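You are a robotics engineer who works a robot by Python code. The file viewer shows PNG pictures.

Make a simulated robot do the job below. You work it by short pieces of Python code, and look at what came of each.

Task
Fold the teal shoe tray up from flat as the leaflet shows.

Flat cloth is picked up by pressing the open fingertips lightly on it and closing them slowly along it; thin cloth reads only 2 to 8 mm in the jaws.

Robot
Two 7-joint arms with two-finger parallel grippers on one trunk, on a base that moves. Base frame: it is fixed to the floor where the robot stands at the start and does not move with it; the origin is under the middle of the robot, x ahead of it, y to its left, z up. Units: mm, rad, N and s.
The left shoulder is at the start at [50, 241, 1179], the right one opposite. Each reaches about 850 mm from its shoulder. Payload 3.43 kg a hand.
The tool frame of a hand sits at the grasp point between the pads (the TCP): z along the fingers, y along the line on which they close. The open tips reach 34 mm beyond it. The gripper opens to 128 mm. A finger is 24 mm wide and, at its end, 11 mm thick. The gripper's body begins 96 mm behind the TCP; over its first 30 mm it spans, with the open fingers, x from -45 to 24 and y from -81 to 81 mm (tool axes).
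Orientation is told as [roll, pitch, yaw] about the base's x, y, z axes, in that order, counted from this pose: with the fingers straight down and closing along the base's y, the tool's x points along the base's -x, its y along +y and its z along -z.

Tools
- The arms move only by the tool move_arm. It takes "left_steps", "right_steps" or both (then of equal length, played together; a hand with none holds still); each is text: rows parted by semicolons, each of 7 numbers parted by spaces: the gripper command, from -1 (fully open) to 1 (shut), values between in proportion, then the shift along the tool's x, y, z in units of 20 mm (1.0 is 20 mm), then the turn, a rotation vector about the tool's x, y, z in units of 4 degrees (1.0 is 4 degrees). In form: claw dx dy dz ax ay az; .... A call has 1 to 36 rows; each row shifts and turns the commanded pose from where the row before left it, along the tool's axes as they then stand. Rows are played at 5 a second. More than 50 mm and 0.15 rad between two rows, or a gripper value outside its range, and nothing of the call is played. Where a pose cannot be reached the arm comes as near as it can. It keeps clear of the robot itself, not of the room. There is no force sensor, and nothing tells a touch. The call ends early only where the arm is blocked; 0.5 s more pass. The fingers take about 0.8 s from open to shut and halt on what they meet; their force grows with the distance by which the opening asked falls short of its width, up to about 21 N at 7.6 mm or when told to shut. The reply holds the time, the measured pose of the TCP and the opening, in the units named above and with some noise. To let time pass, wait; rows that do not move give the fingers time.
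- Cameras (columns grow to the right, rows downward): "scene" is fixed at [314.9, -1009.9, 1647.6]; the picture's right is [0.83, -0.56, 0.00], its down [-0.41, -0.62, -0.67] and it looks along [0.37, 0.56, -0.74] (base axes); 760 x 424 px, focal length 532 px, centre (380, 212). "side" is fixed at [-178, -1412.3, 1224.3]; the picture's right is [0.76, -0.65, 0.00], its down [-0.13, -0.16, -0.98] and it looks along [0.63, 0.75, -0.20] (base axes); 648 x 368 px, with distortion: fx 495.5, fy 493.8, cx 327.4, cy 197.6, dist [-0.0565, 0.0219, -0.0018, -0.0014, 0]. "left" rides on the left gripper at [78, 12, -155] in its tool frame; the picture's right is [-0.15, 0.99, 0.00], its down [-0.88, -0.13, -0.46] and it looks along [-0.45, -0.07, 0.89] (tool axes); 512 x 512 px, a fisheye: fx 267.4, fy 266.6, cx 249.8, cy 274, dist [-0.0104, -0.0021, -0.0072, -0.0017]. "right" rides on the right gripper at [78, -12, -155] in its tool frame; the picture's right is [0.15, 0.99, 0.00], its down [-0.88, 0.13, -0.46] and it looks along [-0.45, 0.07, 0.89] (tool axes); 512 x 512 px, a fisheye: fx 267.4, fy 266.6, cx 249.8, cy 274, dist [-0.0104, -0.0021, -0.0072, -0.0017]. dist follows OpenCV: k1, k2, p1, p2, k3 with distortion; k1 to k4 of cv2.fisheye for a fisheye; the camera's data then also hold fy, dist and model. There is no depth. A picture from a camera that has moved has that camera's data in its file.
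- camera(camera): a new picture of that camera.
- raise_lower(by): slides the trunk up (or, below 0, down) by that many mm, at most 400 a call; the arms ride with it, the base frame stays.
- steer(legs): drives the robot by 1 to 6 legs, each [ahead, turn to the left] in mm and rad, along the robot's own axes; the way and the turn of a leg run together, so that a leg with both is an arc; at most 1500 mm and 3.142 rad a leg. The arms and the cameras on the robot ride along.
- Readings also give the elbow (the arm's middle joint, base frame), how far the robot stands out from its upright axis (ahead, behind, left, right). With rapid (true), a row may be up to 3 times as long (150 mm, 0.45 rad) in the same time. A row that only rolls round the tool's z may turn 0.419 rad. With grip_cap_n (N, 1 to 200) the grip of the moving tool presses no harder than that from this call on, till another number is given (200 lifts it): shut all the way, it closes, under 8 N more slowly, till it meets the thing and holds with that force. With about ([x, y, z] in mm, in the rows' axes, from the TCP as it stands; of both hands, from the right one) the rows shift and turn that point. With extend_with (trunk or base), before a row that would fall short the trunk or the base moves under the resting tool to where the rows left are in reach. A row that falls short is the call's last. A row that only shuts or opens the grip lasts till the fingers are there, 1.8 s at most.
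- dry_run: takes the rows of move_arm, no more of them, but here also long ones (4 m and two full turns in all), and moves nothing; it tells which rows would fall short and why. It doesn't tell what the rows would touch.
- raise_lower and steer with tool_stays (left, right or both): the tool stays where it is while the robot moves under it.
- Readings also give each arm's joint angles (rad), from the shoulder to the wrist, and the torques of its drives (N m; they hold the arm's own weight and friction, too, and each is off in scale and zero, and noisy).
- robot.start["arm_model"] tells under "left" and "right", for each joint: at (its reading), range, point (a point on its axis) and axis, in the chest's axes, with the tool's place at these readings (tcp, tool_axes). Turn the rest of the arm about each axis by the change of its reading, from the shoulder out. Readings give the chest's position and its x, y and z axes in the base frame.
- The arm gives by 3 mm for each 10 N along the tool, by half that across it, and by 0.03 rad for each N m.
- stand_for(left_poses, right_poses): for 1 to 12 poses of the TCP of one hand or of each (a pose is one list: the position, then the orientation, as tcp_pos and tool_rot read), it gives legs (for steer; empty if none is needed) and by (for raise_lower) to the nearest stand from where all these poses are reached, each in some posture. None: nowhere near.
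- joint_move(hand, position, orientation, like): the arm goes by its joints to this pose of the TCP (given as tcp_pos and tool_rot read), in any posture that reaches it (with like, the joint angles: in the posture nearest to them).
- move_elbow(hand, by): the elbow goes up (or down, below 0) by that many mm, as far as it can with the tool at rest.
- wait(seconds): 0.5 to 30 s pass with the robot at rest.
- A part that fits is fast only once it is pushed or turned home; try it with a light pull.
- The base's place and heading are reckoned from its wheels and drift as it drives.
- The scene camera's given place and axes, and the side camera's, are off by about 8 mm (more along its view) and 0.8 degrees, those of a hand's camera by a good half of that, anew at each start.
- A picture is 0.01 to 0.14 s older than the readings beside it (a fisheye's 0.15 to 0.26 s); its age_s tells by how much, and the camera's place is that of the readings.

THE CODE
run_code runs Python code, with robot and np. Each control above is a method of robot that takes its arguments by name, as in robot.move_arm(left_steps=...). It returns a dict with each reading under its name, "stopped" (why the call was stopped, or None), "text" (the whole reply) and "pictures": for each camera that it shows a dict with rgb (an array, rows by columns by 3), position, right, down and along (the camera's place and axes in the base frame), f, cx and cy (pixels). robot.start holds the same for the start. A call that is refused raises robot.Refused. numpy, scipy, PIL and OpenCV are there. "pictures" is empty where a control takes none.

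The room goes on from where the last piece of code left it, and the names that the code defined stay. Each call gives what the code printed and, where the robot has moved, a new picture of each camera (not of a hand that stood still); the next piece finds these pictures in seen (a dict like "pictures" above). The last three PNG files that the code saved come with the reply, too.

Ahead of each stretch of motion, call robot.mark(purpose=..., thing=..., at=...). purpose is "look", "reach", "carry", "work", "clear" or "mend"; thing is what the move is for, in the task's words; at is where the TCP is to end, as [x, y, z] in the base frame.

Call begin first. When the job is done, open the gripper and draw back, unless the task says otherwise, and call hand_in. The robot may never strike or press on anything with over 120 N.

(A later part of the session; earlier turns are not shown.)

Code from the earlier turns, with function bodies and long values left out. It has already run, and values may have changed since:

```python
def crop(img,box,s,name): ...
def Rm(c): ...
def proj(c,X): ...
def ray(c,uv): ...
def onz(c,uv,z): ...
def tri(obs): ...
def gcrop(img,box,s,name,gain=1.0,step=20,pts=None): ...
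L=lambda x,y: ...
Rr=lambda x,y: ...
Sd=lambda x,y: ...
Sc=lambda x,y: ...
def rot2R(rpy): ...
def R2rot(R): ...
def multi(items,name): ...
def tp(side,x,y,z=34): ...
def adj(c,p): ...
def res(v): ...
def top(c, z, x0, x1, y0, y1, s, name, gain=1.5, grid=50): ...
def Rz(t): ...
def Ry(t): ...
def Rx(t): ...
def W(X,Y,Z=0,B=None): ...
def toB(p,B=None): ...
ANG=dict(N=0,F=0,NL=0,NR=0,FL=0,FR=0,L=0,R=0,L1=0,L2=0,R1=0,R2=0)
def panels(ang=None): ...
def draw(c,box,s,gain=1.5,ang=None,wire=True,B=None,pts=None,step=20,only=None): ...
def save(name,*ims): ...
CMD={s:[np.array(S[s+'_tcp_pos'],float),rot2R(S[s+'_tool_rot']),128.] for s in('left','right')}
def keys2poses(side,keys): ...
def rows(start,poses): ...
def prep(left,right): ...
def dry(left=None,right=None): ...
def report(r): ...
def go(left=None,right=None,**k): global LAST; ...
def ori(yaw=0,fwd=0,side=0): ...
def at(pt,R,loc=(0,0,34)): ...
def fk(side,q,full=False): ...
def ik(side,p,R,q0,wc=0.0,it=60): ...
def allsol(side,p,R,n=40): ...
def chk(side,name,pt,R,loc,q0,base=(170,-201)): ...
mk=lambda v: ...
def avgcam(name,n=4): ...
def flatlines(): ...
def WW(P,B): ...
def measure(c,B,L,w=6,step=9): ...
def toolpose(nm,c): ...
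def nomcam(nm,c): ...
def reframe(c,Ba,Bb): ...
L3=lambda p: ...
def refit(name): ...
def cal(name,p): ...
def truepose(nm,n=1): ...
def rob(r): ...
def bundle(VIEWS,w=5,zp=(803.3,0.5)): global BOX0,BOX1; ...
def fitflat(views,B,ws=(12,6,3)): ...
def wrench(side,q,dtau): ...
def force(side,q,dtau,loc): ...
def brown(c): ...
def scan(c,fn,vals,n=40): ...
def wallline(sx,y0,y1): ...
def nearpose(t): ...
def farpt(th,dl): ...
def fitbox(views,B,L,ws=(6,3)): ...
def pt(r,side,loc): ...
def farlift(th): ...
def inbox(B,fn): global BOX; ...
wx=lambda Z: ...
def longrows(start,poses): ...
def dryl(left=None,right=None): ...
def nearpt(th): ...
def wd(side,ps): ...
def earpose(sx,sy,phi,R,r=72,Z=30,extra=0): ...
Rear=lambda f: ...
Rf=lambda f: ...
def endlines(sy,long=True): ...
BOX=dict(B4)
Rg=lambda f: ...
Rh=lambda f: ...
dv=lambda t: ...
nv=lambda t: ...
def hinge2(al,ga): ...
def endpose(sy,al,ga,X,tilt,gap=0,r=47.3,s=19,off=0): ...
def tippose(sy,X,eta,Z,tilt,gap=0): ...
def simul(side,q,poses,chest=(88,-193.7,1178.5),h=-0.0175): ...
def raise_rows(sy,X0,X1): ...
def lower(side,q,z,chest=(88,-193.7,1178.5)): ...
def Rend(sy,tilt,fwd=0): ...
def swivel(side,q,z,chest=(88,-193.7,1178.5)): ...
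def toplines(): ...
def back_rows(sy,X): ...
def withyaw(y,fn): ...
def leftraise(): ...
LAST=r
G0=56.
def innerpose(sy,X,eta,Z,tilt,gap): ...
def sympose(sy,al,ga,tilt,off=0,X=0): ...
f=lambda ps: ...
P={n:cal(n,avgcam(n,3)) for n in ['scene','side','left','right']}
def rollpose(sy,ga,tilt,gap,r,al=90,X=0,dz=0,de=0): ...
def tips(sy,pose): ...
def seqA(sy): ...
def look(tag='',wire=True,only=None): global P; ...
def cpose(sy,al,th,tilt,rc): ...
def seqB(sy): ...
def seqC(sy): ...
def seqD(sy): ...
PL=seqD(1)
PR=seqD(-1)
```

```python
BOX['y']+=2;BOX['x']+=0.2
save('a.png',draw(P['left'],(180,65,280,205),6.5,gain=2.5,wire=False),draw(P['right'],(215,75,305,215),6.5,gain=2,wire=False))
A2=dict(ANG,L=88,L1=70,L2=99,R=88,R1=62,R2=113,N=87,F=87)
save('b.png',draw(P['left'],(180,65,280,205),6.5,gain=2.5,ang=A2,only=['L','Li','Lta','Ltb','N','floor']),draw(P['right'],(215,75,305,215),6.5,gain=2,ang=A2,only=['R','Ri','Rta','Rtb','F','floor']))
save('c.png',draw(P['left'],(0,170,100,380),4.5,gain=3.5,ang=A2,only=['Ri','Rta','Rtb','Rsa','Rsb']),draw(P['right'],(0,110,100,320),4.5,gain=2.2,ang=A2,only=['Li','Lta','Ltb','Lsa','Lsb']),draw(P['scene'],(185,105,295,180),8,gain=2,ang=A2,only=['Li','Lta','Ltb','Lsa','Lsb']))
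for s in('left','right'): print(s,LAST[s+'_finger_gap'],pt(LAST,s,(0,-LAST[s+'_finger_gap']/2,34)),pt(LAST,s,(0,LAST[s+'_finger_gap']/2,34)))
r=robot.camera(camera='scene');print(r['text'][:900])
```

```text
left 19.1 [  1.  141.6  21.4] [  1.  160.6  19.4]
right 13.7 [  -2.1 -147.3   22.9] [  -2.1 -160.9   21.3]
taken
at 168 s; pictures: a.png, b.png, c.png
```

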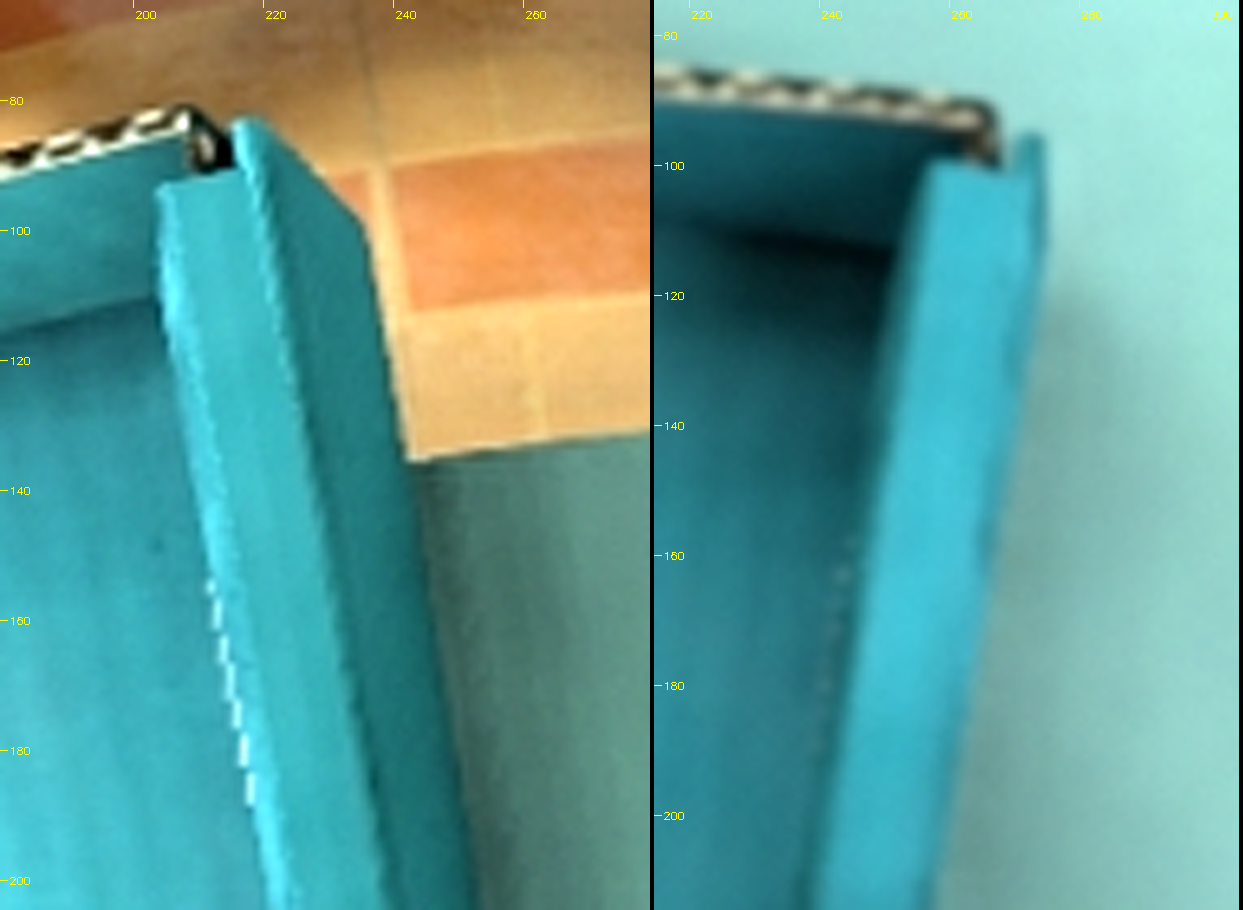

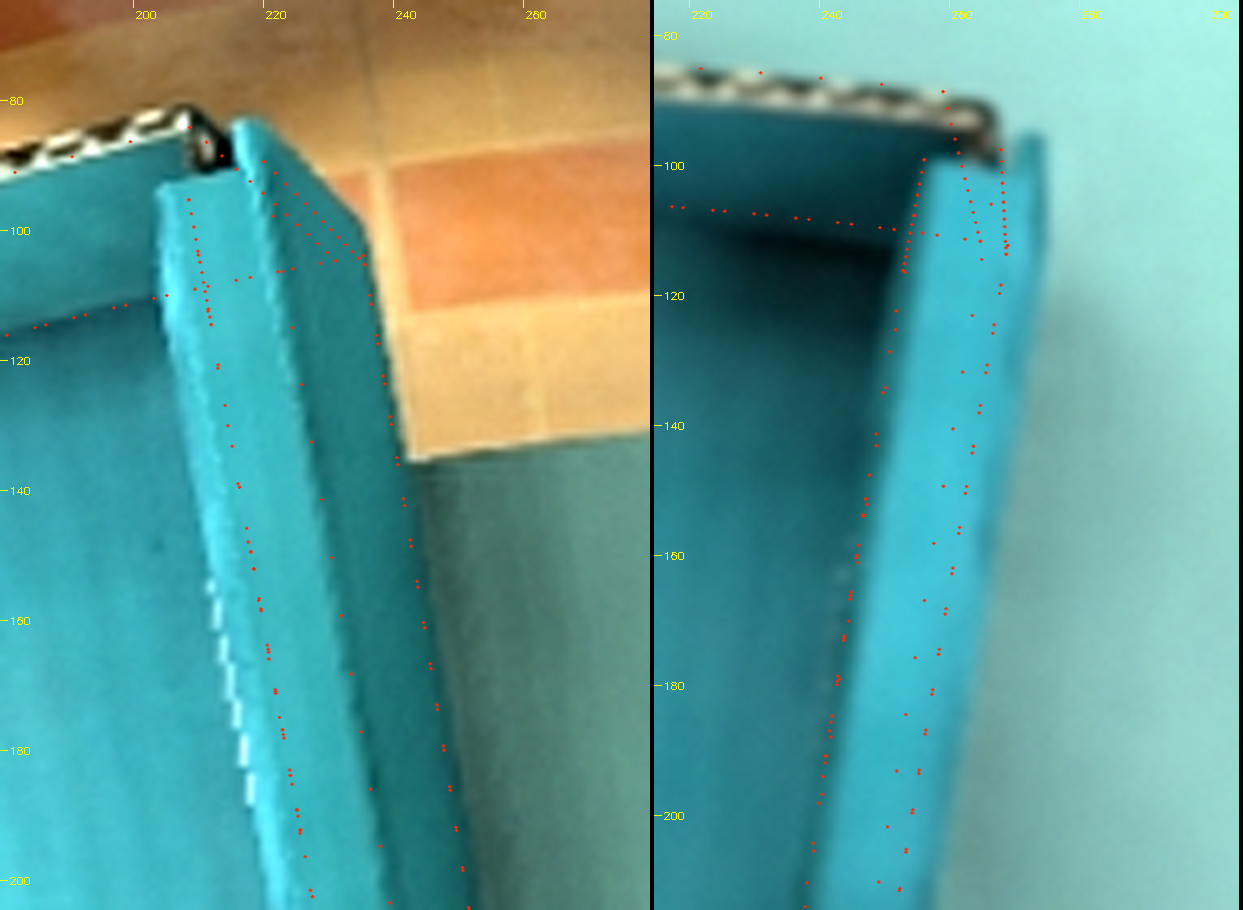

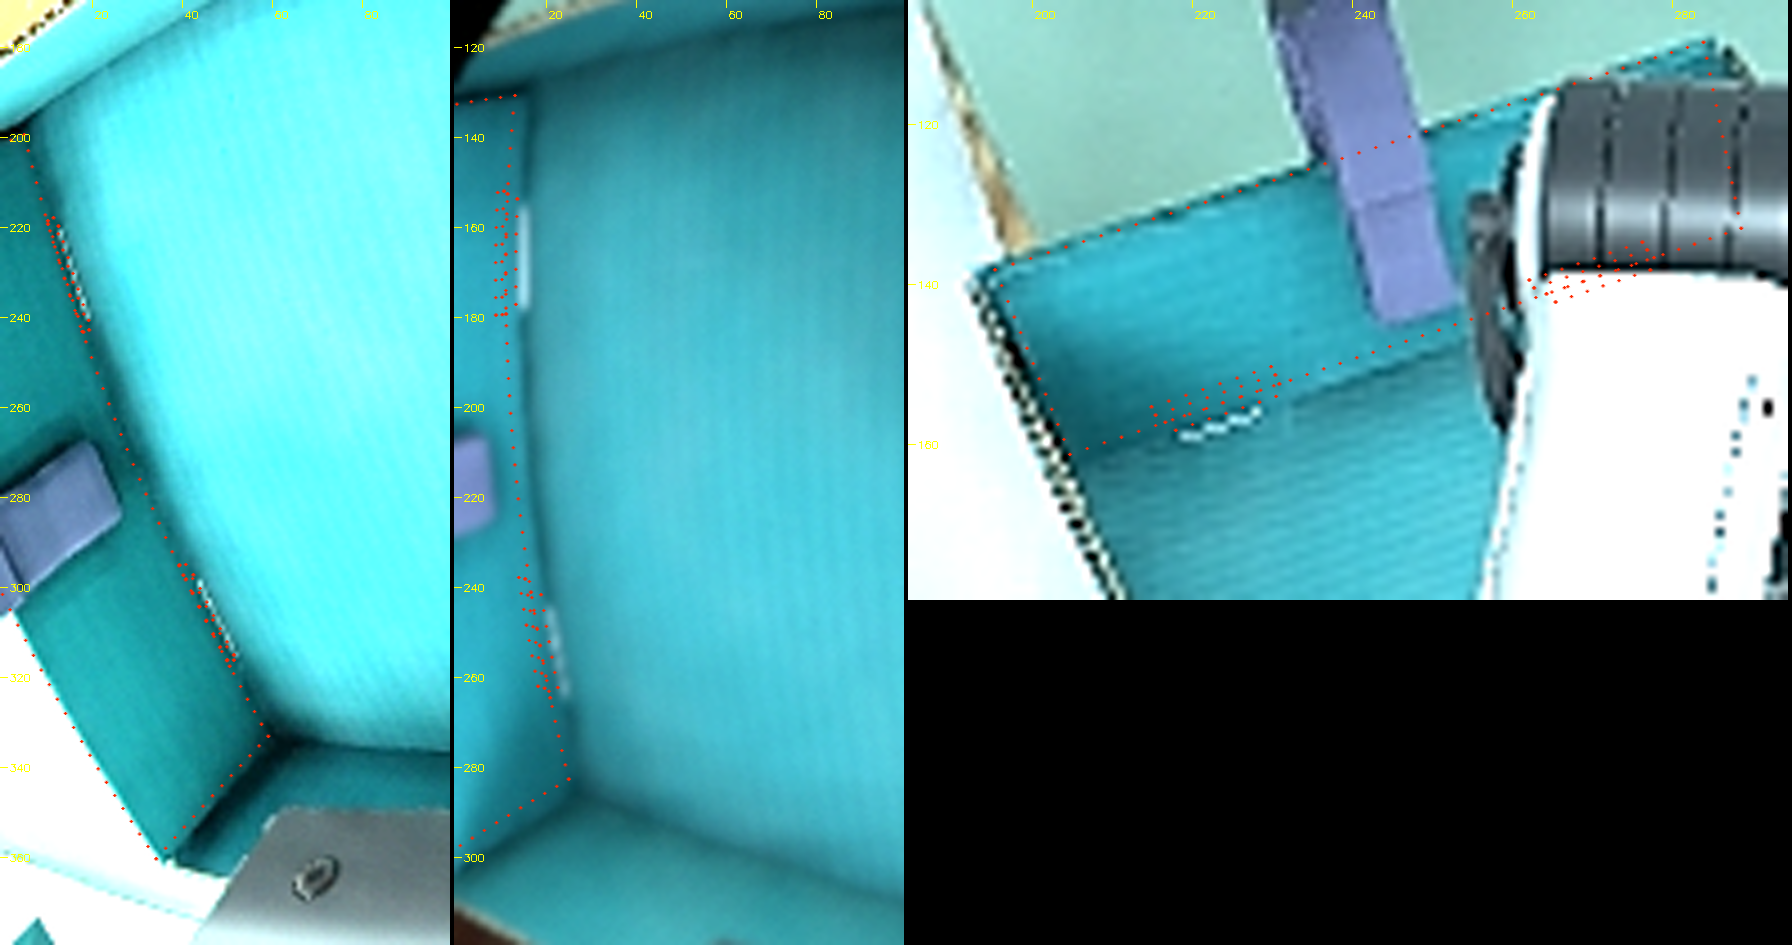

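```python
BOX['y']-=1
PL=keys2poses('left',[(6,)+tippose(1,0,169.5,19.5,5,0)]);PR=keys2poses('right',[(6,)+tippose(-1,0,169.5,19.5,1.5,0)])
robot.mark(purpose='work',thing='inner walls of the teal shoe tray',at=L3(PL[-1][0]))
r=go(PL,PR)
for s in('left','right'): print(s,LAST[s+'_finger_gap'],pt(LAST,s,(0,-LAST[s+'_finger_gap']/2,34)),pt(LAST,s,(0,LAST[s+'_finger_gap']/2,34)))
def look2(A2=None):
    global P
    P={n:cal(n,avgcam(n,4)) for n in ['scene','side','left','right']}
    w=A2 is not None
    save('a.png',draw(P['left'],(170,65,300,290),4.2,gain=2.5,wire=w,ang=A2,only=['L','Li','N','floor']),draw(P['right'],(190,70,320,295),4.2,gain=2,wire=w,ang=A2,only=['R','Ri','F','floor']))
    save('c.png',draw(P['left'],(0,170,100,380),4.5,gain=3,wire=False),draw(P['right'],(0,110,100,320),4.5,gain=2.2,wire=False),draw(P['scene'],(185,105,295,180),8,gain=2,wire=False))
look2()
```

```text
left tcp [593.7 -41.5 858. ] rot [-0.123, -0.003, -0.102] gap 14.1 | err [ -2.3 -13.6   1.6] [-0.036  0.001 -0.003] | tip(box) [ -0.9 154.5  21.3]
    q [0.972, 0.536, -0.956, 1.546, -2.005, 1.721, -2.423] tau [13.85, 14.7, 4.6, -2.89, -4.19, 3.98, -0.14] elbow [380.4, 183.3, 1032.4]
right tcp [ 560.3 -352.9  857. ] rot [-0.058, 0.002, 3.049] gap 11.1 | err [-1.9 16.2  0.5] [ 0.031 -0.005  0.006] | tip(box) [  -3.4 -152.5   20.1]
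    q [1.269, 0.641, -1.433, 1.679, -1.789, 1.501, 1.098] tau [13.76, 12.07, 2.23, -3.61, -2.77, 5.32, -0.05] elbow [382.4, -609.0, 1104.5]
t 170.3 stopped None chest [90.6, -194.3, 1178.5]
left 14.1 [ -0.9 147.5  22.1] [ -0.9 161.5  20.4]
right 11.1 [  -3.4 -147.    20.4] [  -3.4 -158.1   19.7]
at 170 s; pictures: scene, right, left, side, a.png, c.png
```

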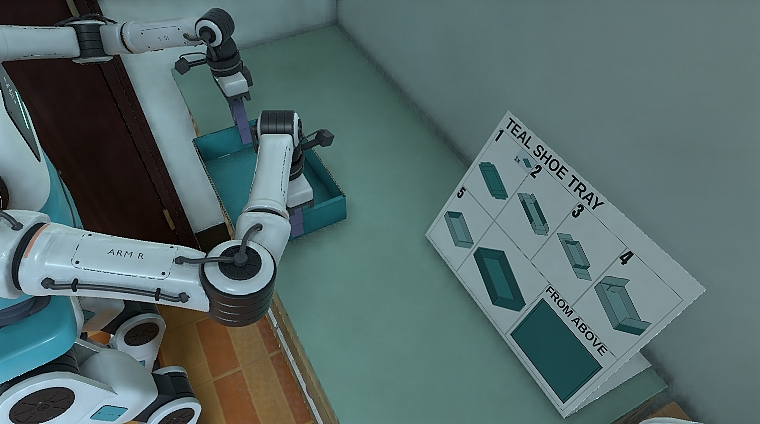

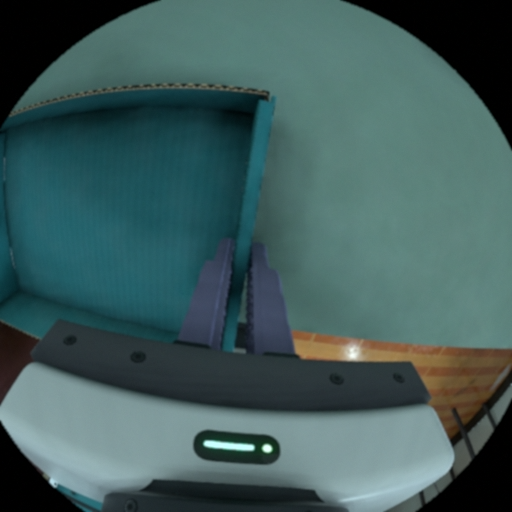

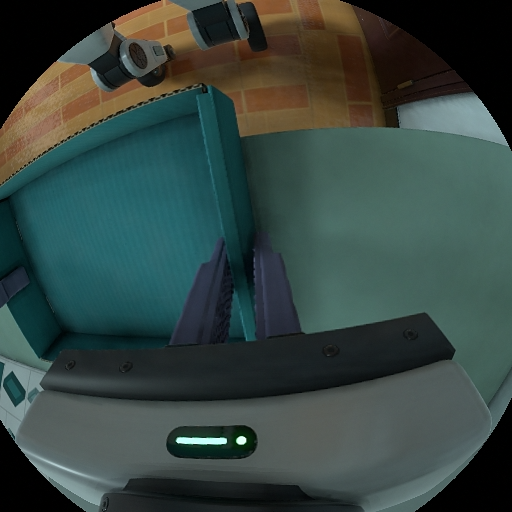

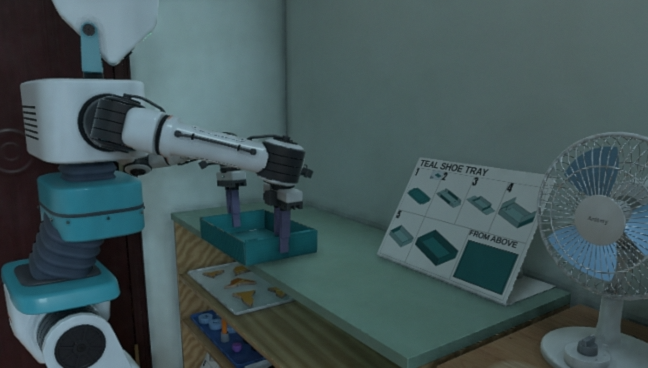

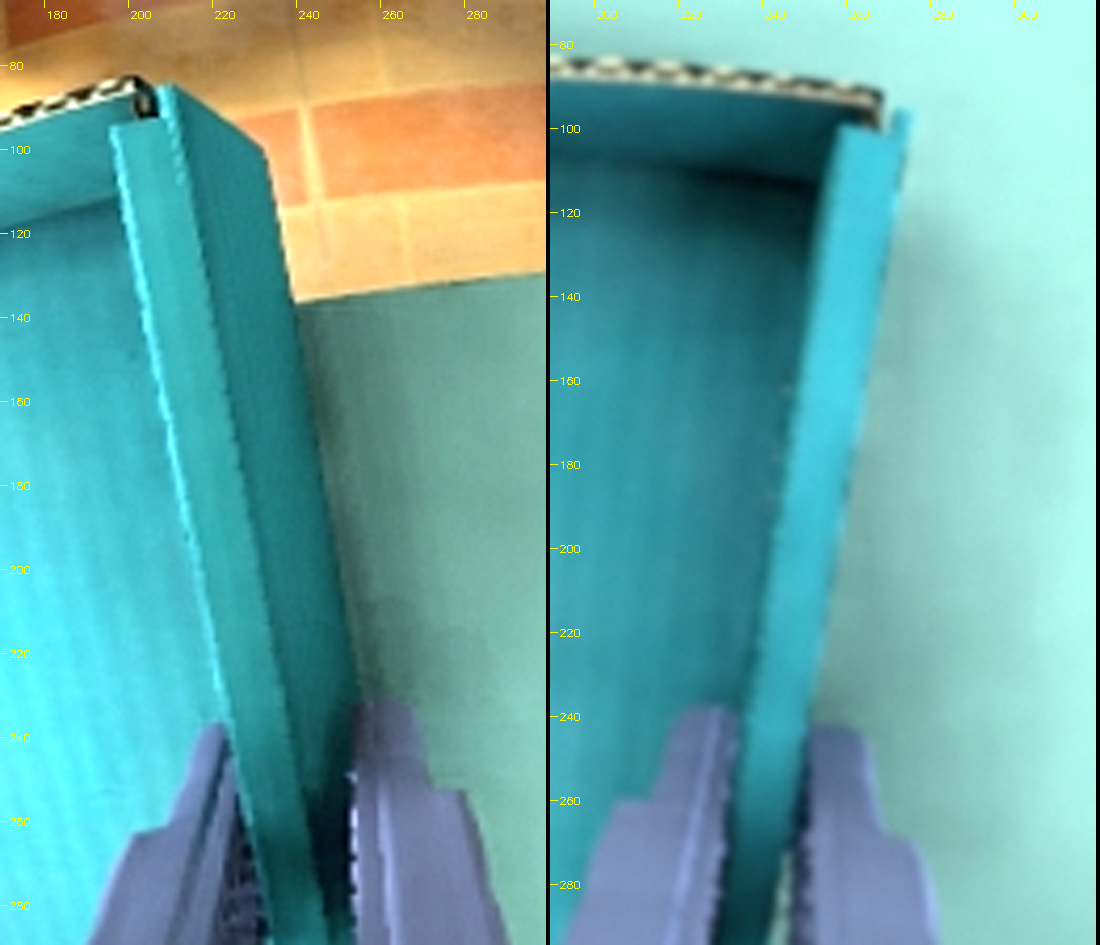

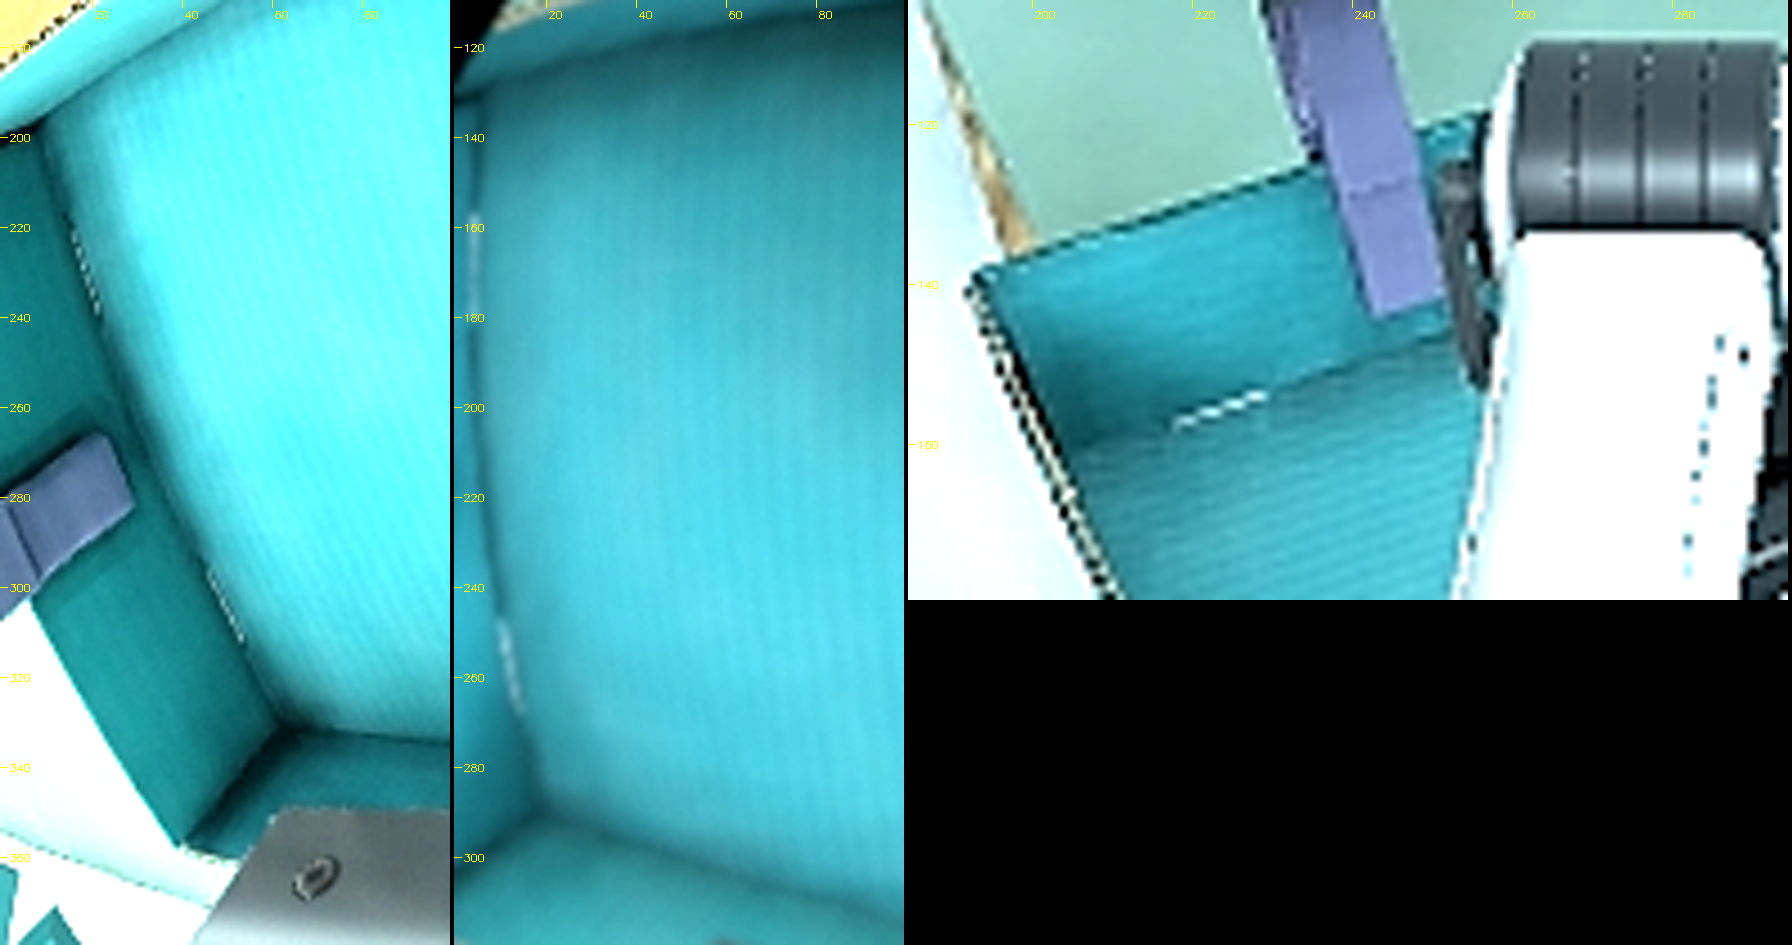

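```python
BOX['y']+=1.2;BOX['x']-=1.5
PL=keys2poses('left',[(6,)+tippose(1,0,170.5,19.5,-3,0)]);PR=keys2poses('right',[(6,)+tippose(-1,0,170.5,19.5,-3,0)])
robot.mark(purpose='work',thing='inner walls of the teal shoe tray',at=L3(PL[-1][0]))
r=go(PL,PR)
def pads():
    for s in('left','right'): print(s,LAST[s+'_finger_gap'],pt(LAST,s,(0,-LAST[s+'_finger_gap']/2,34)),pt(LAST,s,(0,LAST[s+'_finger_gap']/2,34)))
pads();look2()
```

```text
left tcp [593.6 -43.7 856.3] rot [0.009, -0.003, -0.104] gap 9.1 | err [ -0.6 -13.3  -0.2] [-0.043  0.001 -0.005] | tip(box) [  0.8 155.7  19.3]
    q [1.052, 0.504, -1.089, 1.545, -2.042, 1.754, -2.342] tau [13.76, 13.22, 4.12, -2.75, -3.73, 4.12, -0.11] elbow [395.8, 179.1, 1046.6]
right tcp [ 560.8 -353.4  857.5] rot [0.013, 0.005, 3.046] gap 9.2 | err [-0.  12.8  1. ] [ 0.039 -0.009  0.004] | tip(box) [  -1.1 -156.4   20.5]
    q [1.288, 0.599, -1.459, 1.665, -1.817, 1.552, 1.134] tau [13.63, 10.98, 2.08, -2.96, -2.51, 5.3, -0.08] elbow [389.1, -597.5, 1105.7]
t 172.1 stopped None chest [89.6, -194.0, 1177.8]
left 9.1 [  0.8 151.2  19.3] [  0.9 160.3  19.3]
right 9.2 [  -1.1 -151.8   20.4] [  -1.1 -161.    20.6]
at 172 s; pictures: scene, right, left, side, a.png, c.png
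```

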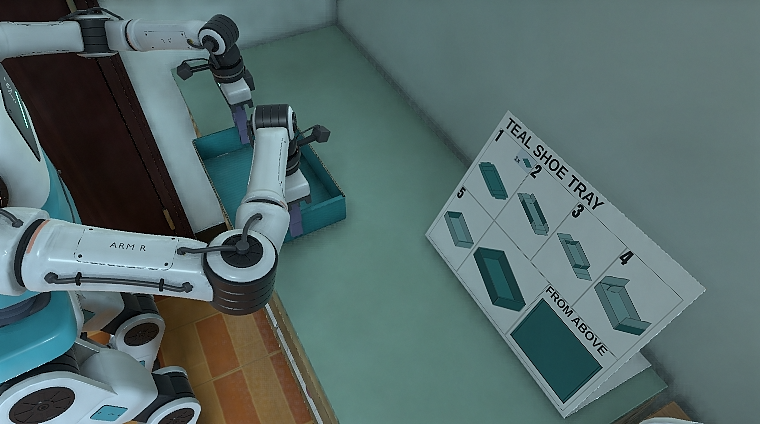

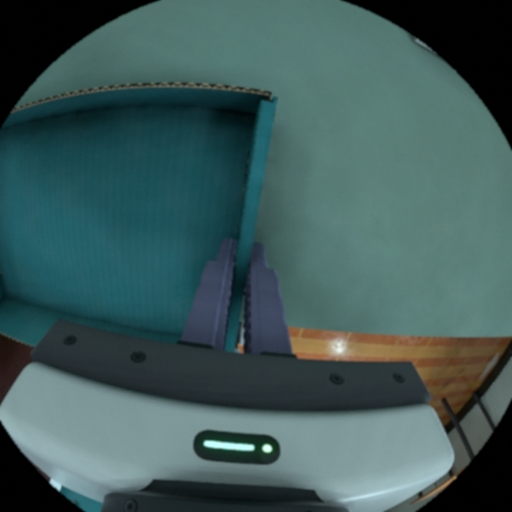

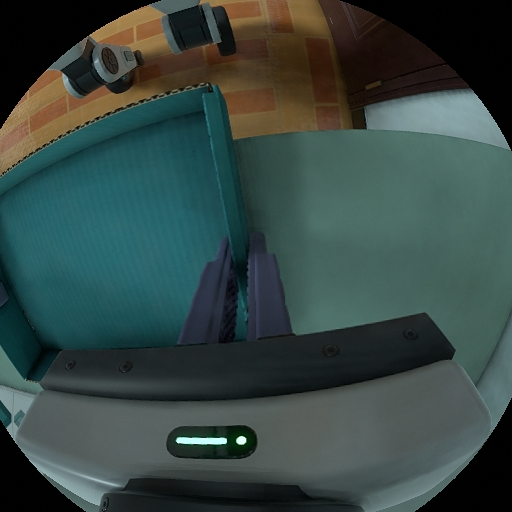

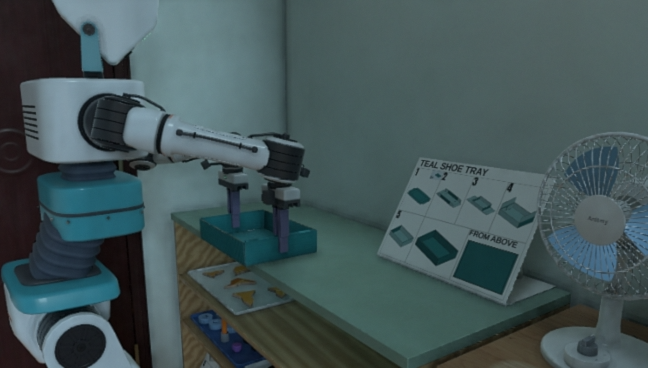

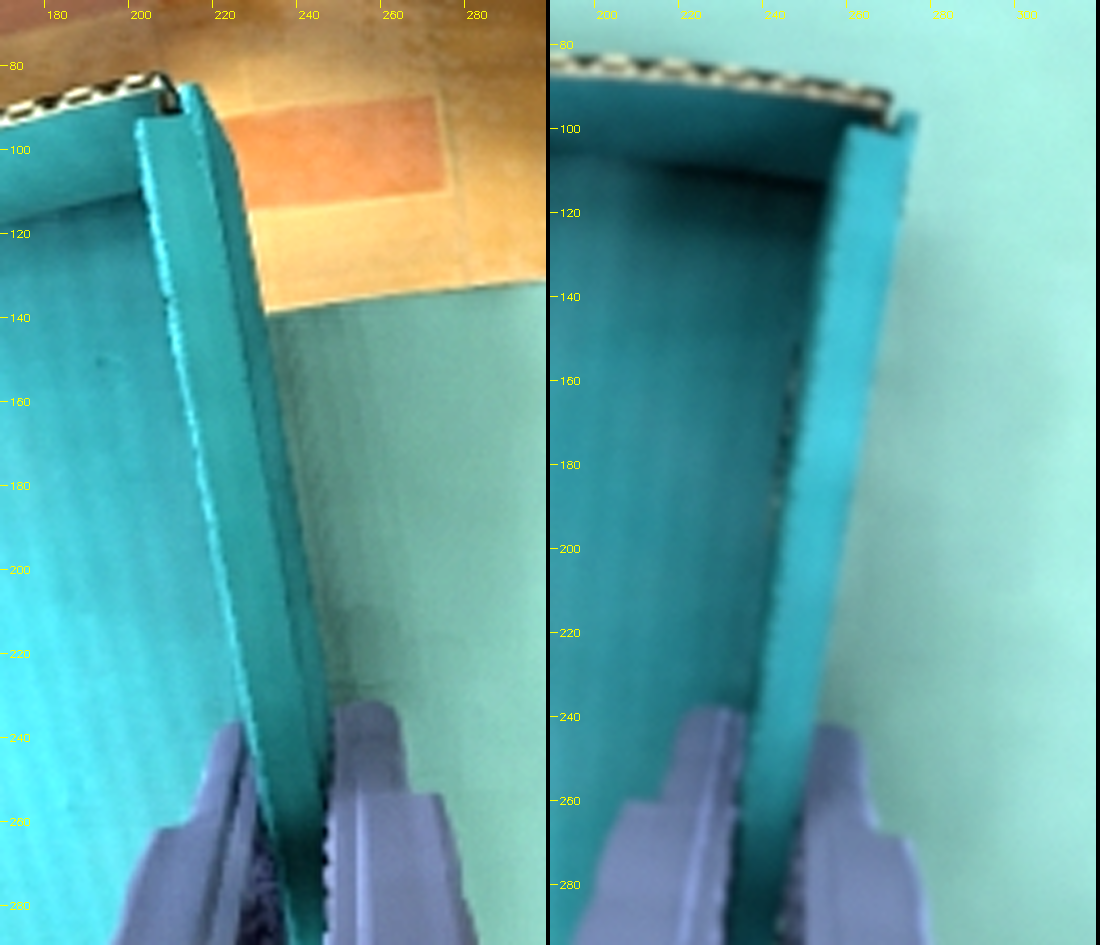

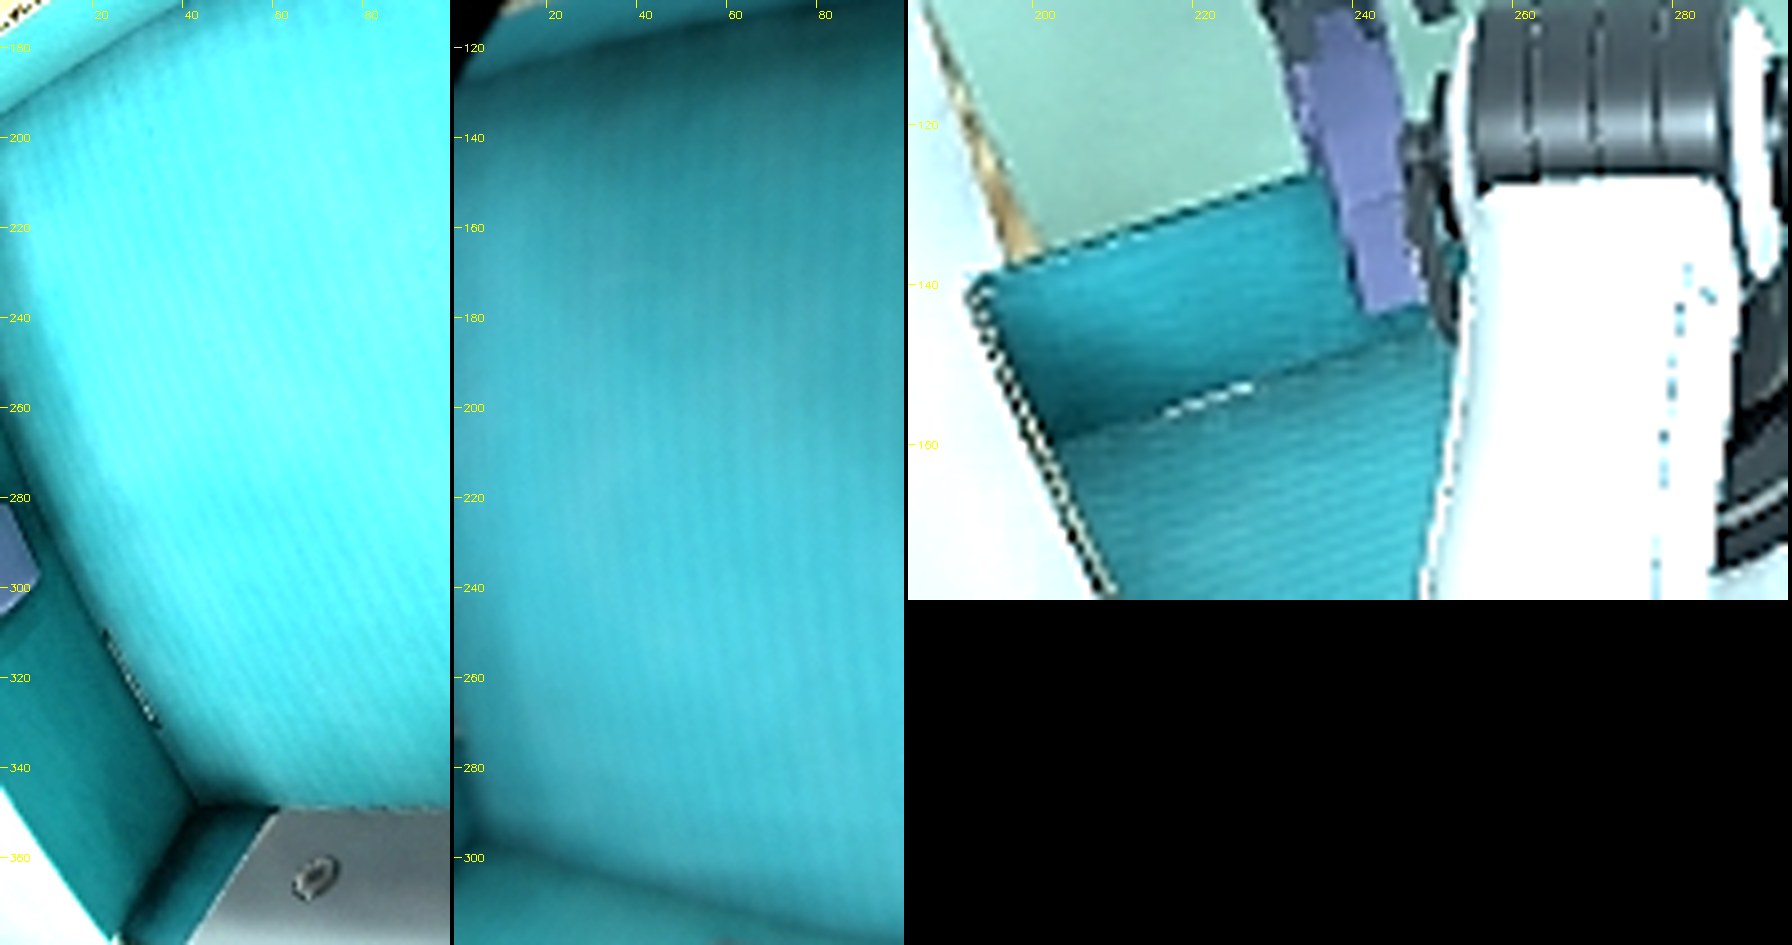

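```python
print(LAST['text'][:1500])
P0=P
PL=keys2poses('left',[(6,)+tippose(1,0,170.5,6,-3,0)]);PR=keys2poses('right',[(6,)+tippose(-1,0,170.5,6.5,-3,0)])
robot.mark(purpose='work',thing='tabs of the teal shoe tray',at=L3(PL[-1][0]))
r=go(PL,PR)
pads();look2()
print(LAST['text'][:300])
```

```text
time: 172.1
left_tcp_pos: [593.6, -43.7, 856.3]
left_tool_rot: [0.009, -0.003, -0.104]
left_finger_gap: 9.1
left_joint angles: [1.052, 0.504, -1.089, 1.545, -2.042, 1.754, -2.342]
left_joint torques: [13.76, 13.22, 4.12, -2.75, -3.73, 4.12, -0.11]
left_elbow: [395.8, 179.1, 1046.6]
right_tcp_pos: [560.8, -353.4, 857.5]
right_tool_rot: [0.013, 0.005, 3.046]
right_finger_gap: 9.2
right_joint angles: [1.288, 0.599, -1.459, 1.665, -1.817, 1.552, 1.134]
right_joint torques: [13.63, 10.98, 2.08, -2.96, -2.51, 5.3, -0.08]
right_elbow: [389.1, -597.5, 1105.7]
left joints allow a turn about the tool's z of: [0.698, -5.411]
right joints allow a turn about the tool's z of: [1.92, -4.014]
trunk travel left (down, up): [-350.0, 51.0]
robot x, y, heading: [87.7, -197.9, -0.018]
stands out: [572.0, 280.0, 448.0, 463.0]
chest position: [89.6, -194.0, 1177.8]
chest axes: [[0.9998, -0.0175, -0.0001], [0.0175, 0.9998, -0.0001], [0.0001, 0.0001, 1.0]]
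left tcp [593.7 -44.3 855.9] rot [0.01, -0.007, -0.104] gap 9.0 | err [ -0.5 -13.9  12.9] [-0.043 -0.003 -0.005] | tip(box) [  1.1 155.2  18.9]
    q [1.051, 0.501, -1.093, 1.532, -2.046, 1.745, -2.347] tau [4.77, 12.49, -1.42, -4.55, -3.34, 3.05, -0.16] elbow [395.8, 179.1, 1046.6]
right tcp [ 559.6 -353.3  856.5] rot [0.009, 0.009, 3.048] gap 9.5 | err [-1.2 12.9 13. ] [ 0.042 -0.013  0.006] | tip(box) [  -2.2 -156.3   19.5]
    q [1.279, 0.597, -1.461, 1.656, -1.824, 1.543, 1.127] tau [5.72, 10.34, -3.44, -3.96, -2.44, 4.37, -0.09] elbow [390.9, -596.0, 1106.9]
t 173.6 stopped None chest [87.6, -194.0, 1179.7]
left 9.0 [  1.1 150.7  18.9] [  1.2 159.7  18.9]
right 9.5 [  -2.2 -151.6   19.5] [  -2.2 -161.1   19.5]
time: 173.6
left_tcp_pos: [593.7, -44.3, 855.9]
left_tool_rot: [0.01, -0.007, -0.104]
left_finger_gap: 9.0
left_joint angles: [1.051, 0.501, -1.093, 1.532, -2.046, 1.745, -2.347]
left_joint torques: [4.77, 12.49, -1.42, -4.55, -3.34, 3.05, -0.16]
left_elbow: [395.8, 179.1, 1046.6]
right_tcp_pos: [55
at 174 s; pictures: scene, side, a.png, c.png
```

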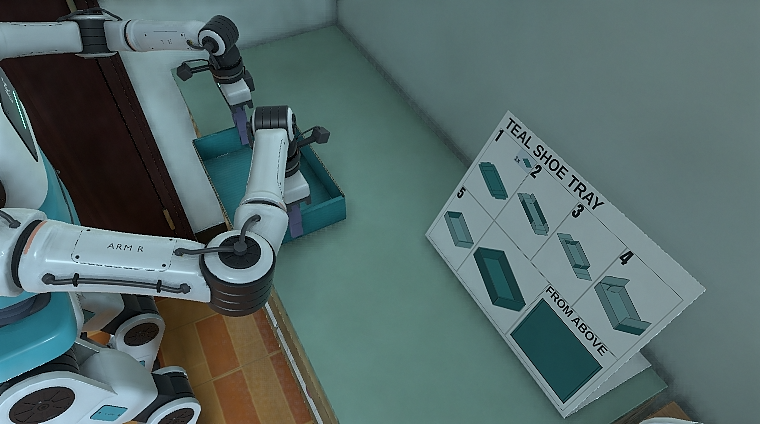

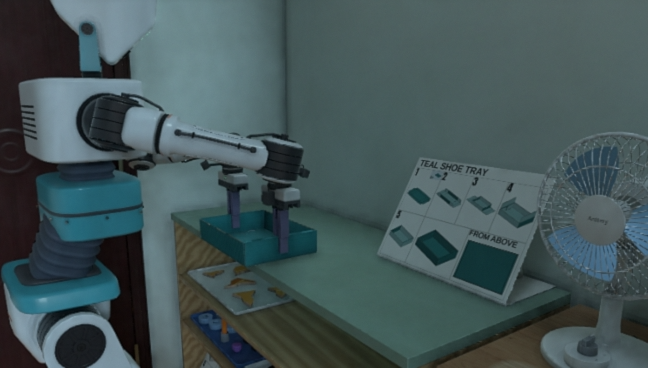

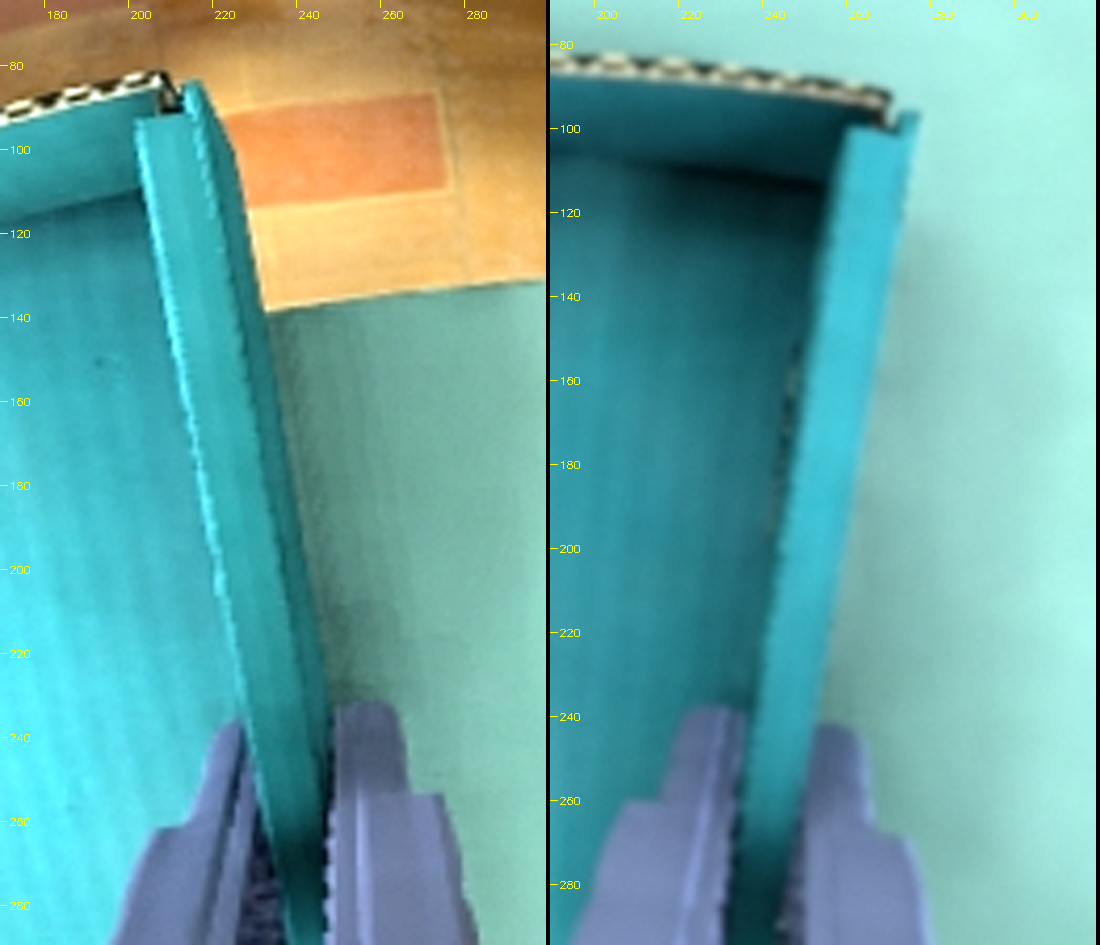

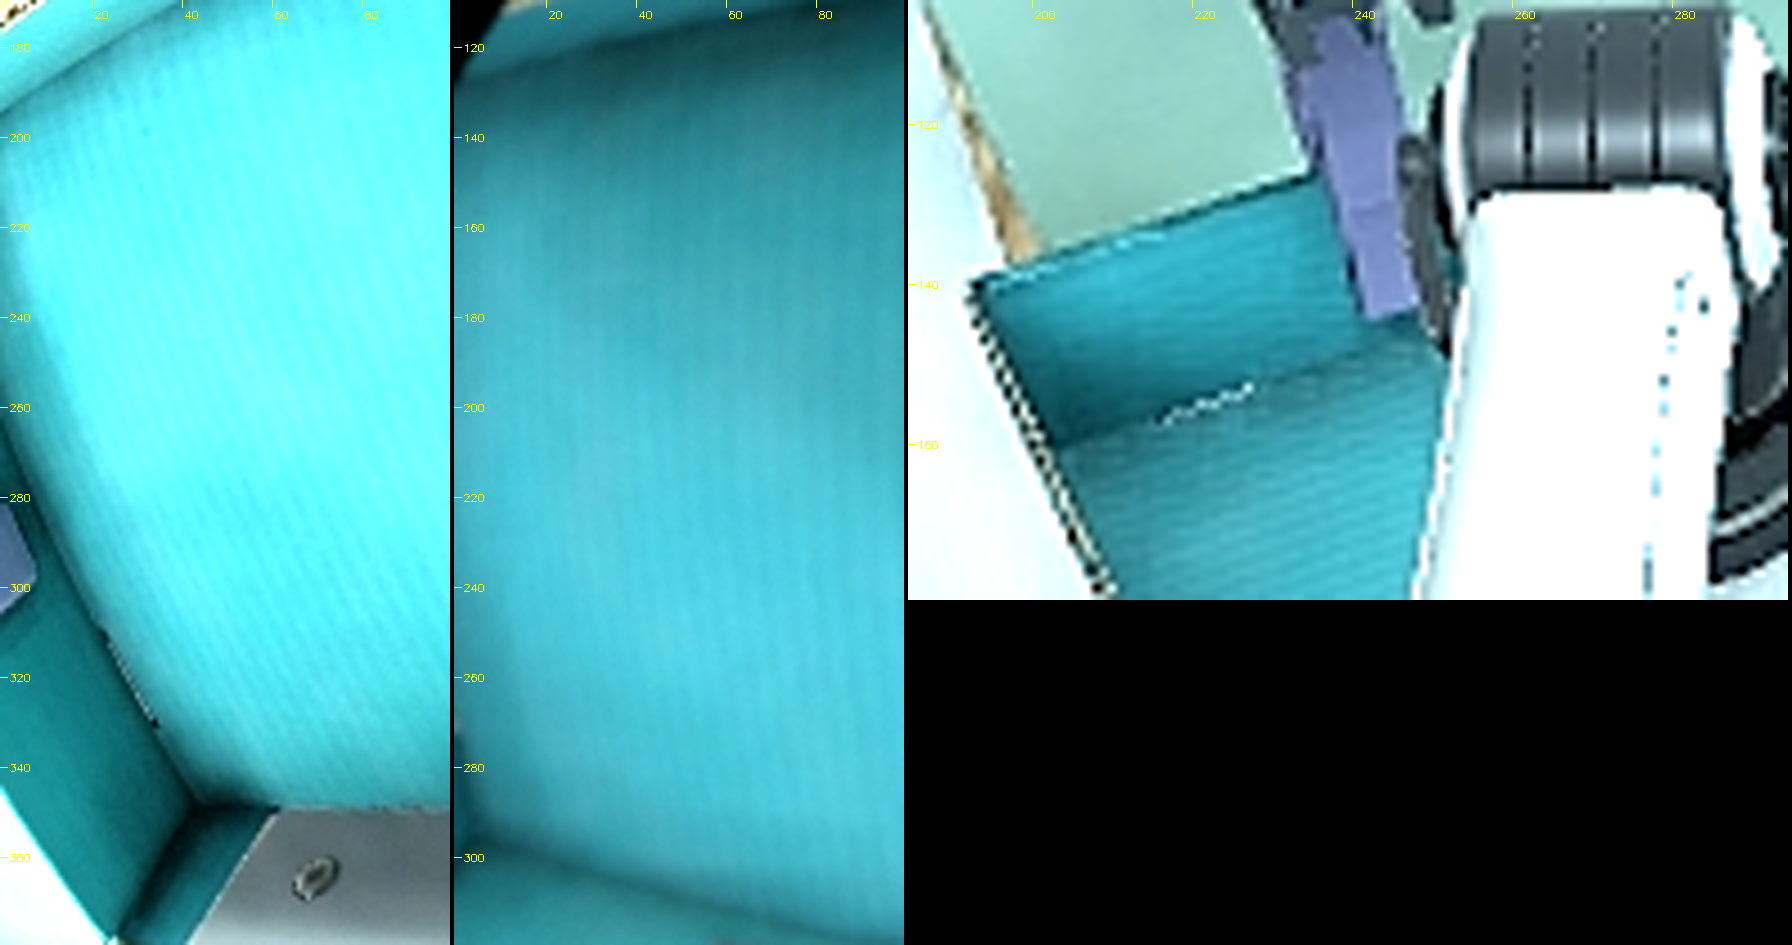

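```python
P={n:cal(n,avgcam(n,8)) for n in ['scene','side','left','right']}
A_in=dict(ANG,L=90,L1=90,L2=90,R=90,R1=90,R2=90,N=87,F=87,NL=90,FL=90,NR=90,FR=90)
A_up=dict(A_in,L1=57,L2=123,R1=57,R2=123)
save('a.png',draw(P['left'],(185,72,240,135),12,gain=2.5,wire=False,step=10),draw(P['right'],(235,78,290,141),12,gain=2,wire=False,step=10))
save('b.png',draw(P['left'],(5,290,60,375),11,gain=3,wire=False,step=10),draw(P['right'],(225,135,270,220),11,gain=2.5,wire=False,step=10),draw(P['scene'],(188,128,245,170),13,gain=2,wire=False,step=10))
save('c.png',draw(P['side'],(195,195,325,270),12,gain=2.5,wire=False,step=10))
```

```text
at 174 s; pictures: a.png, b.png, c.png
```

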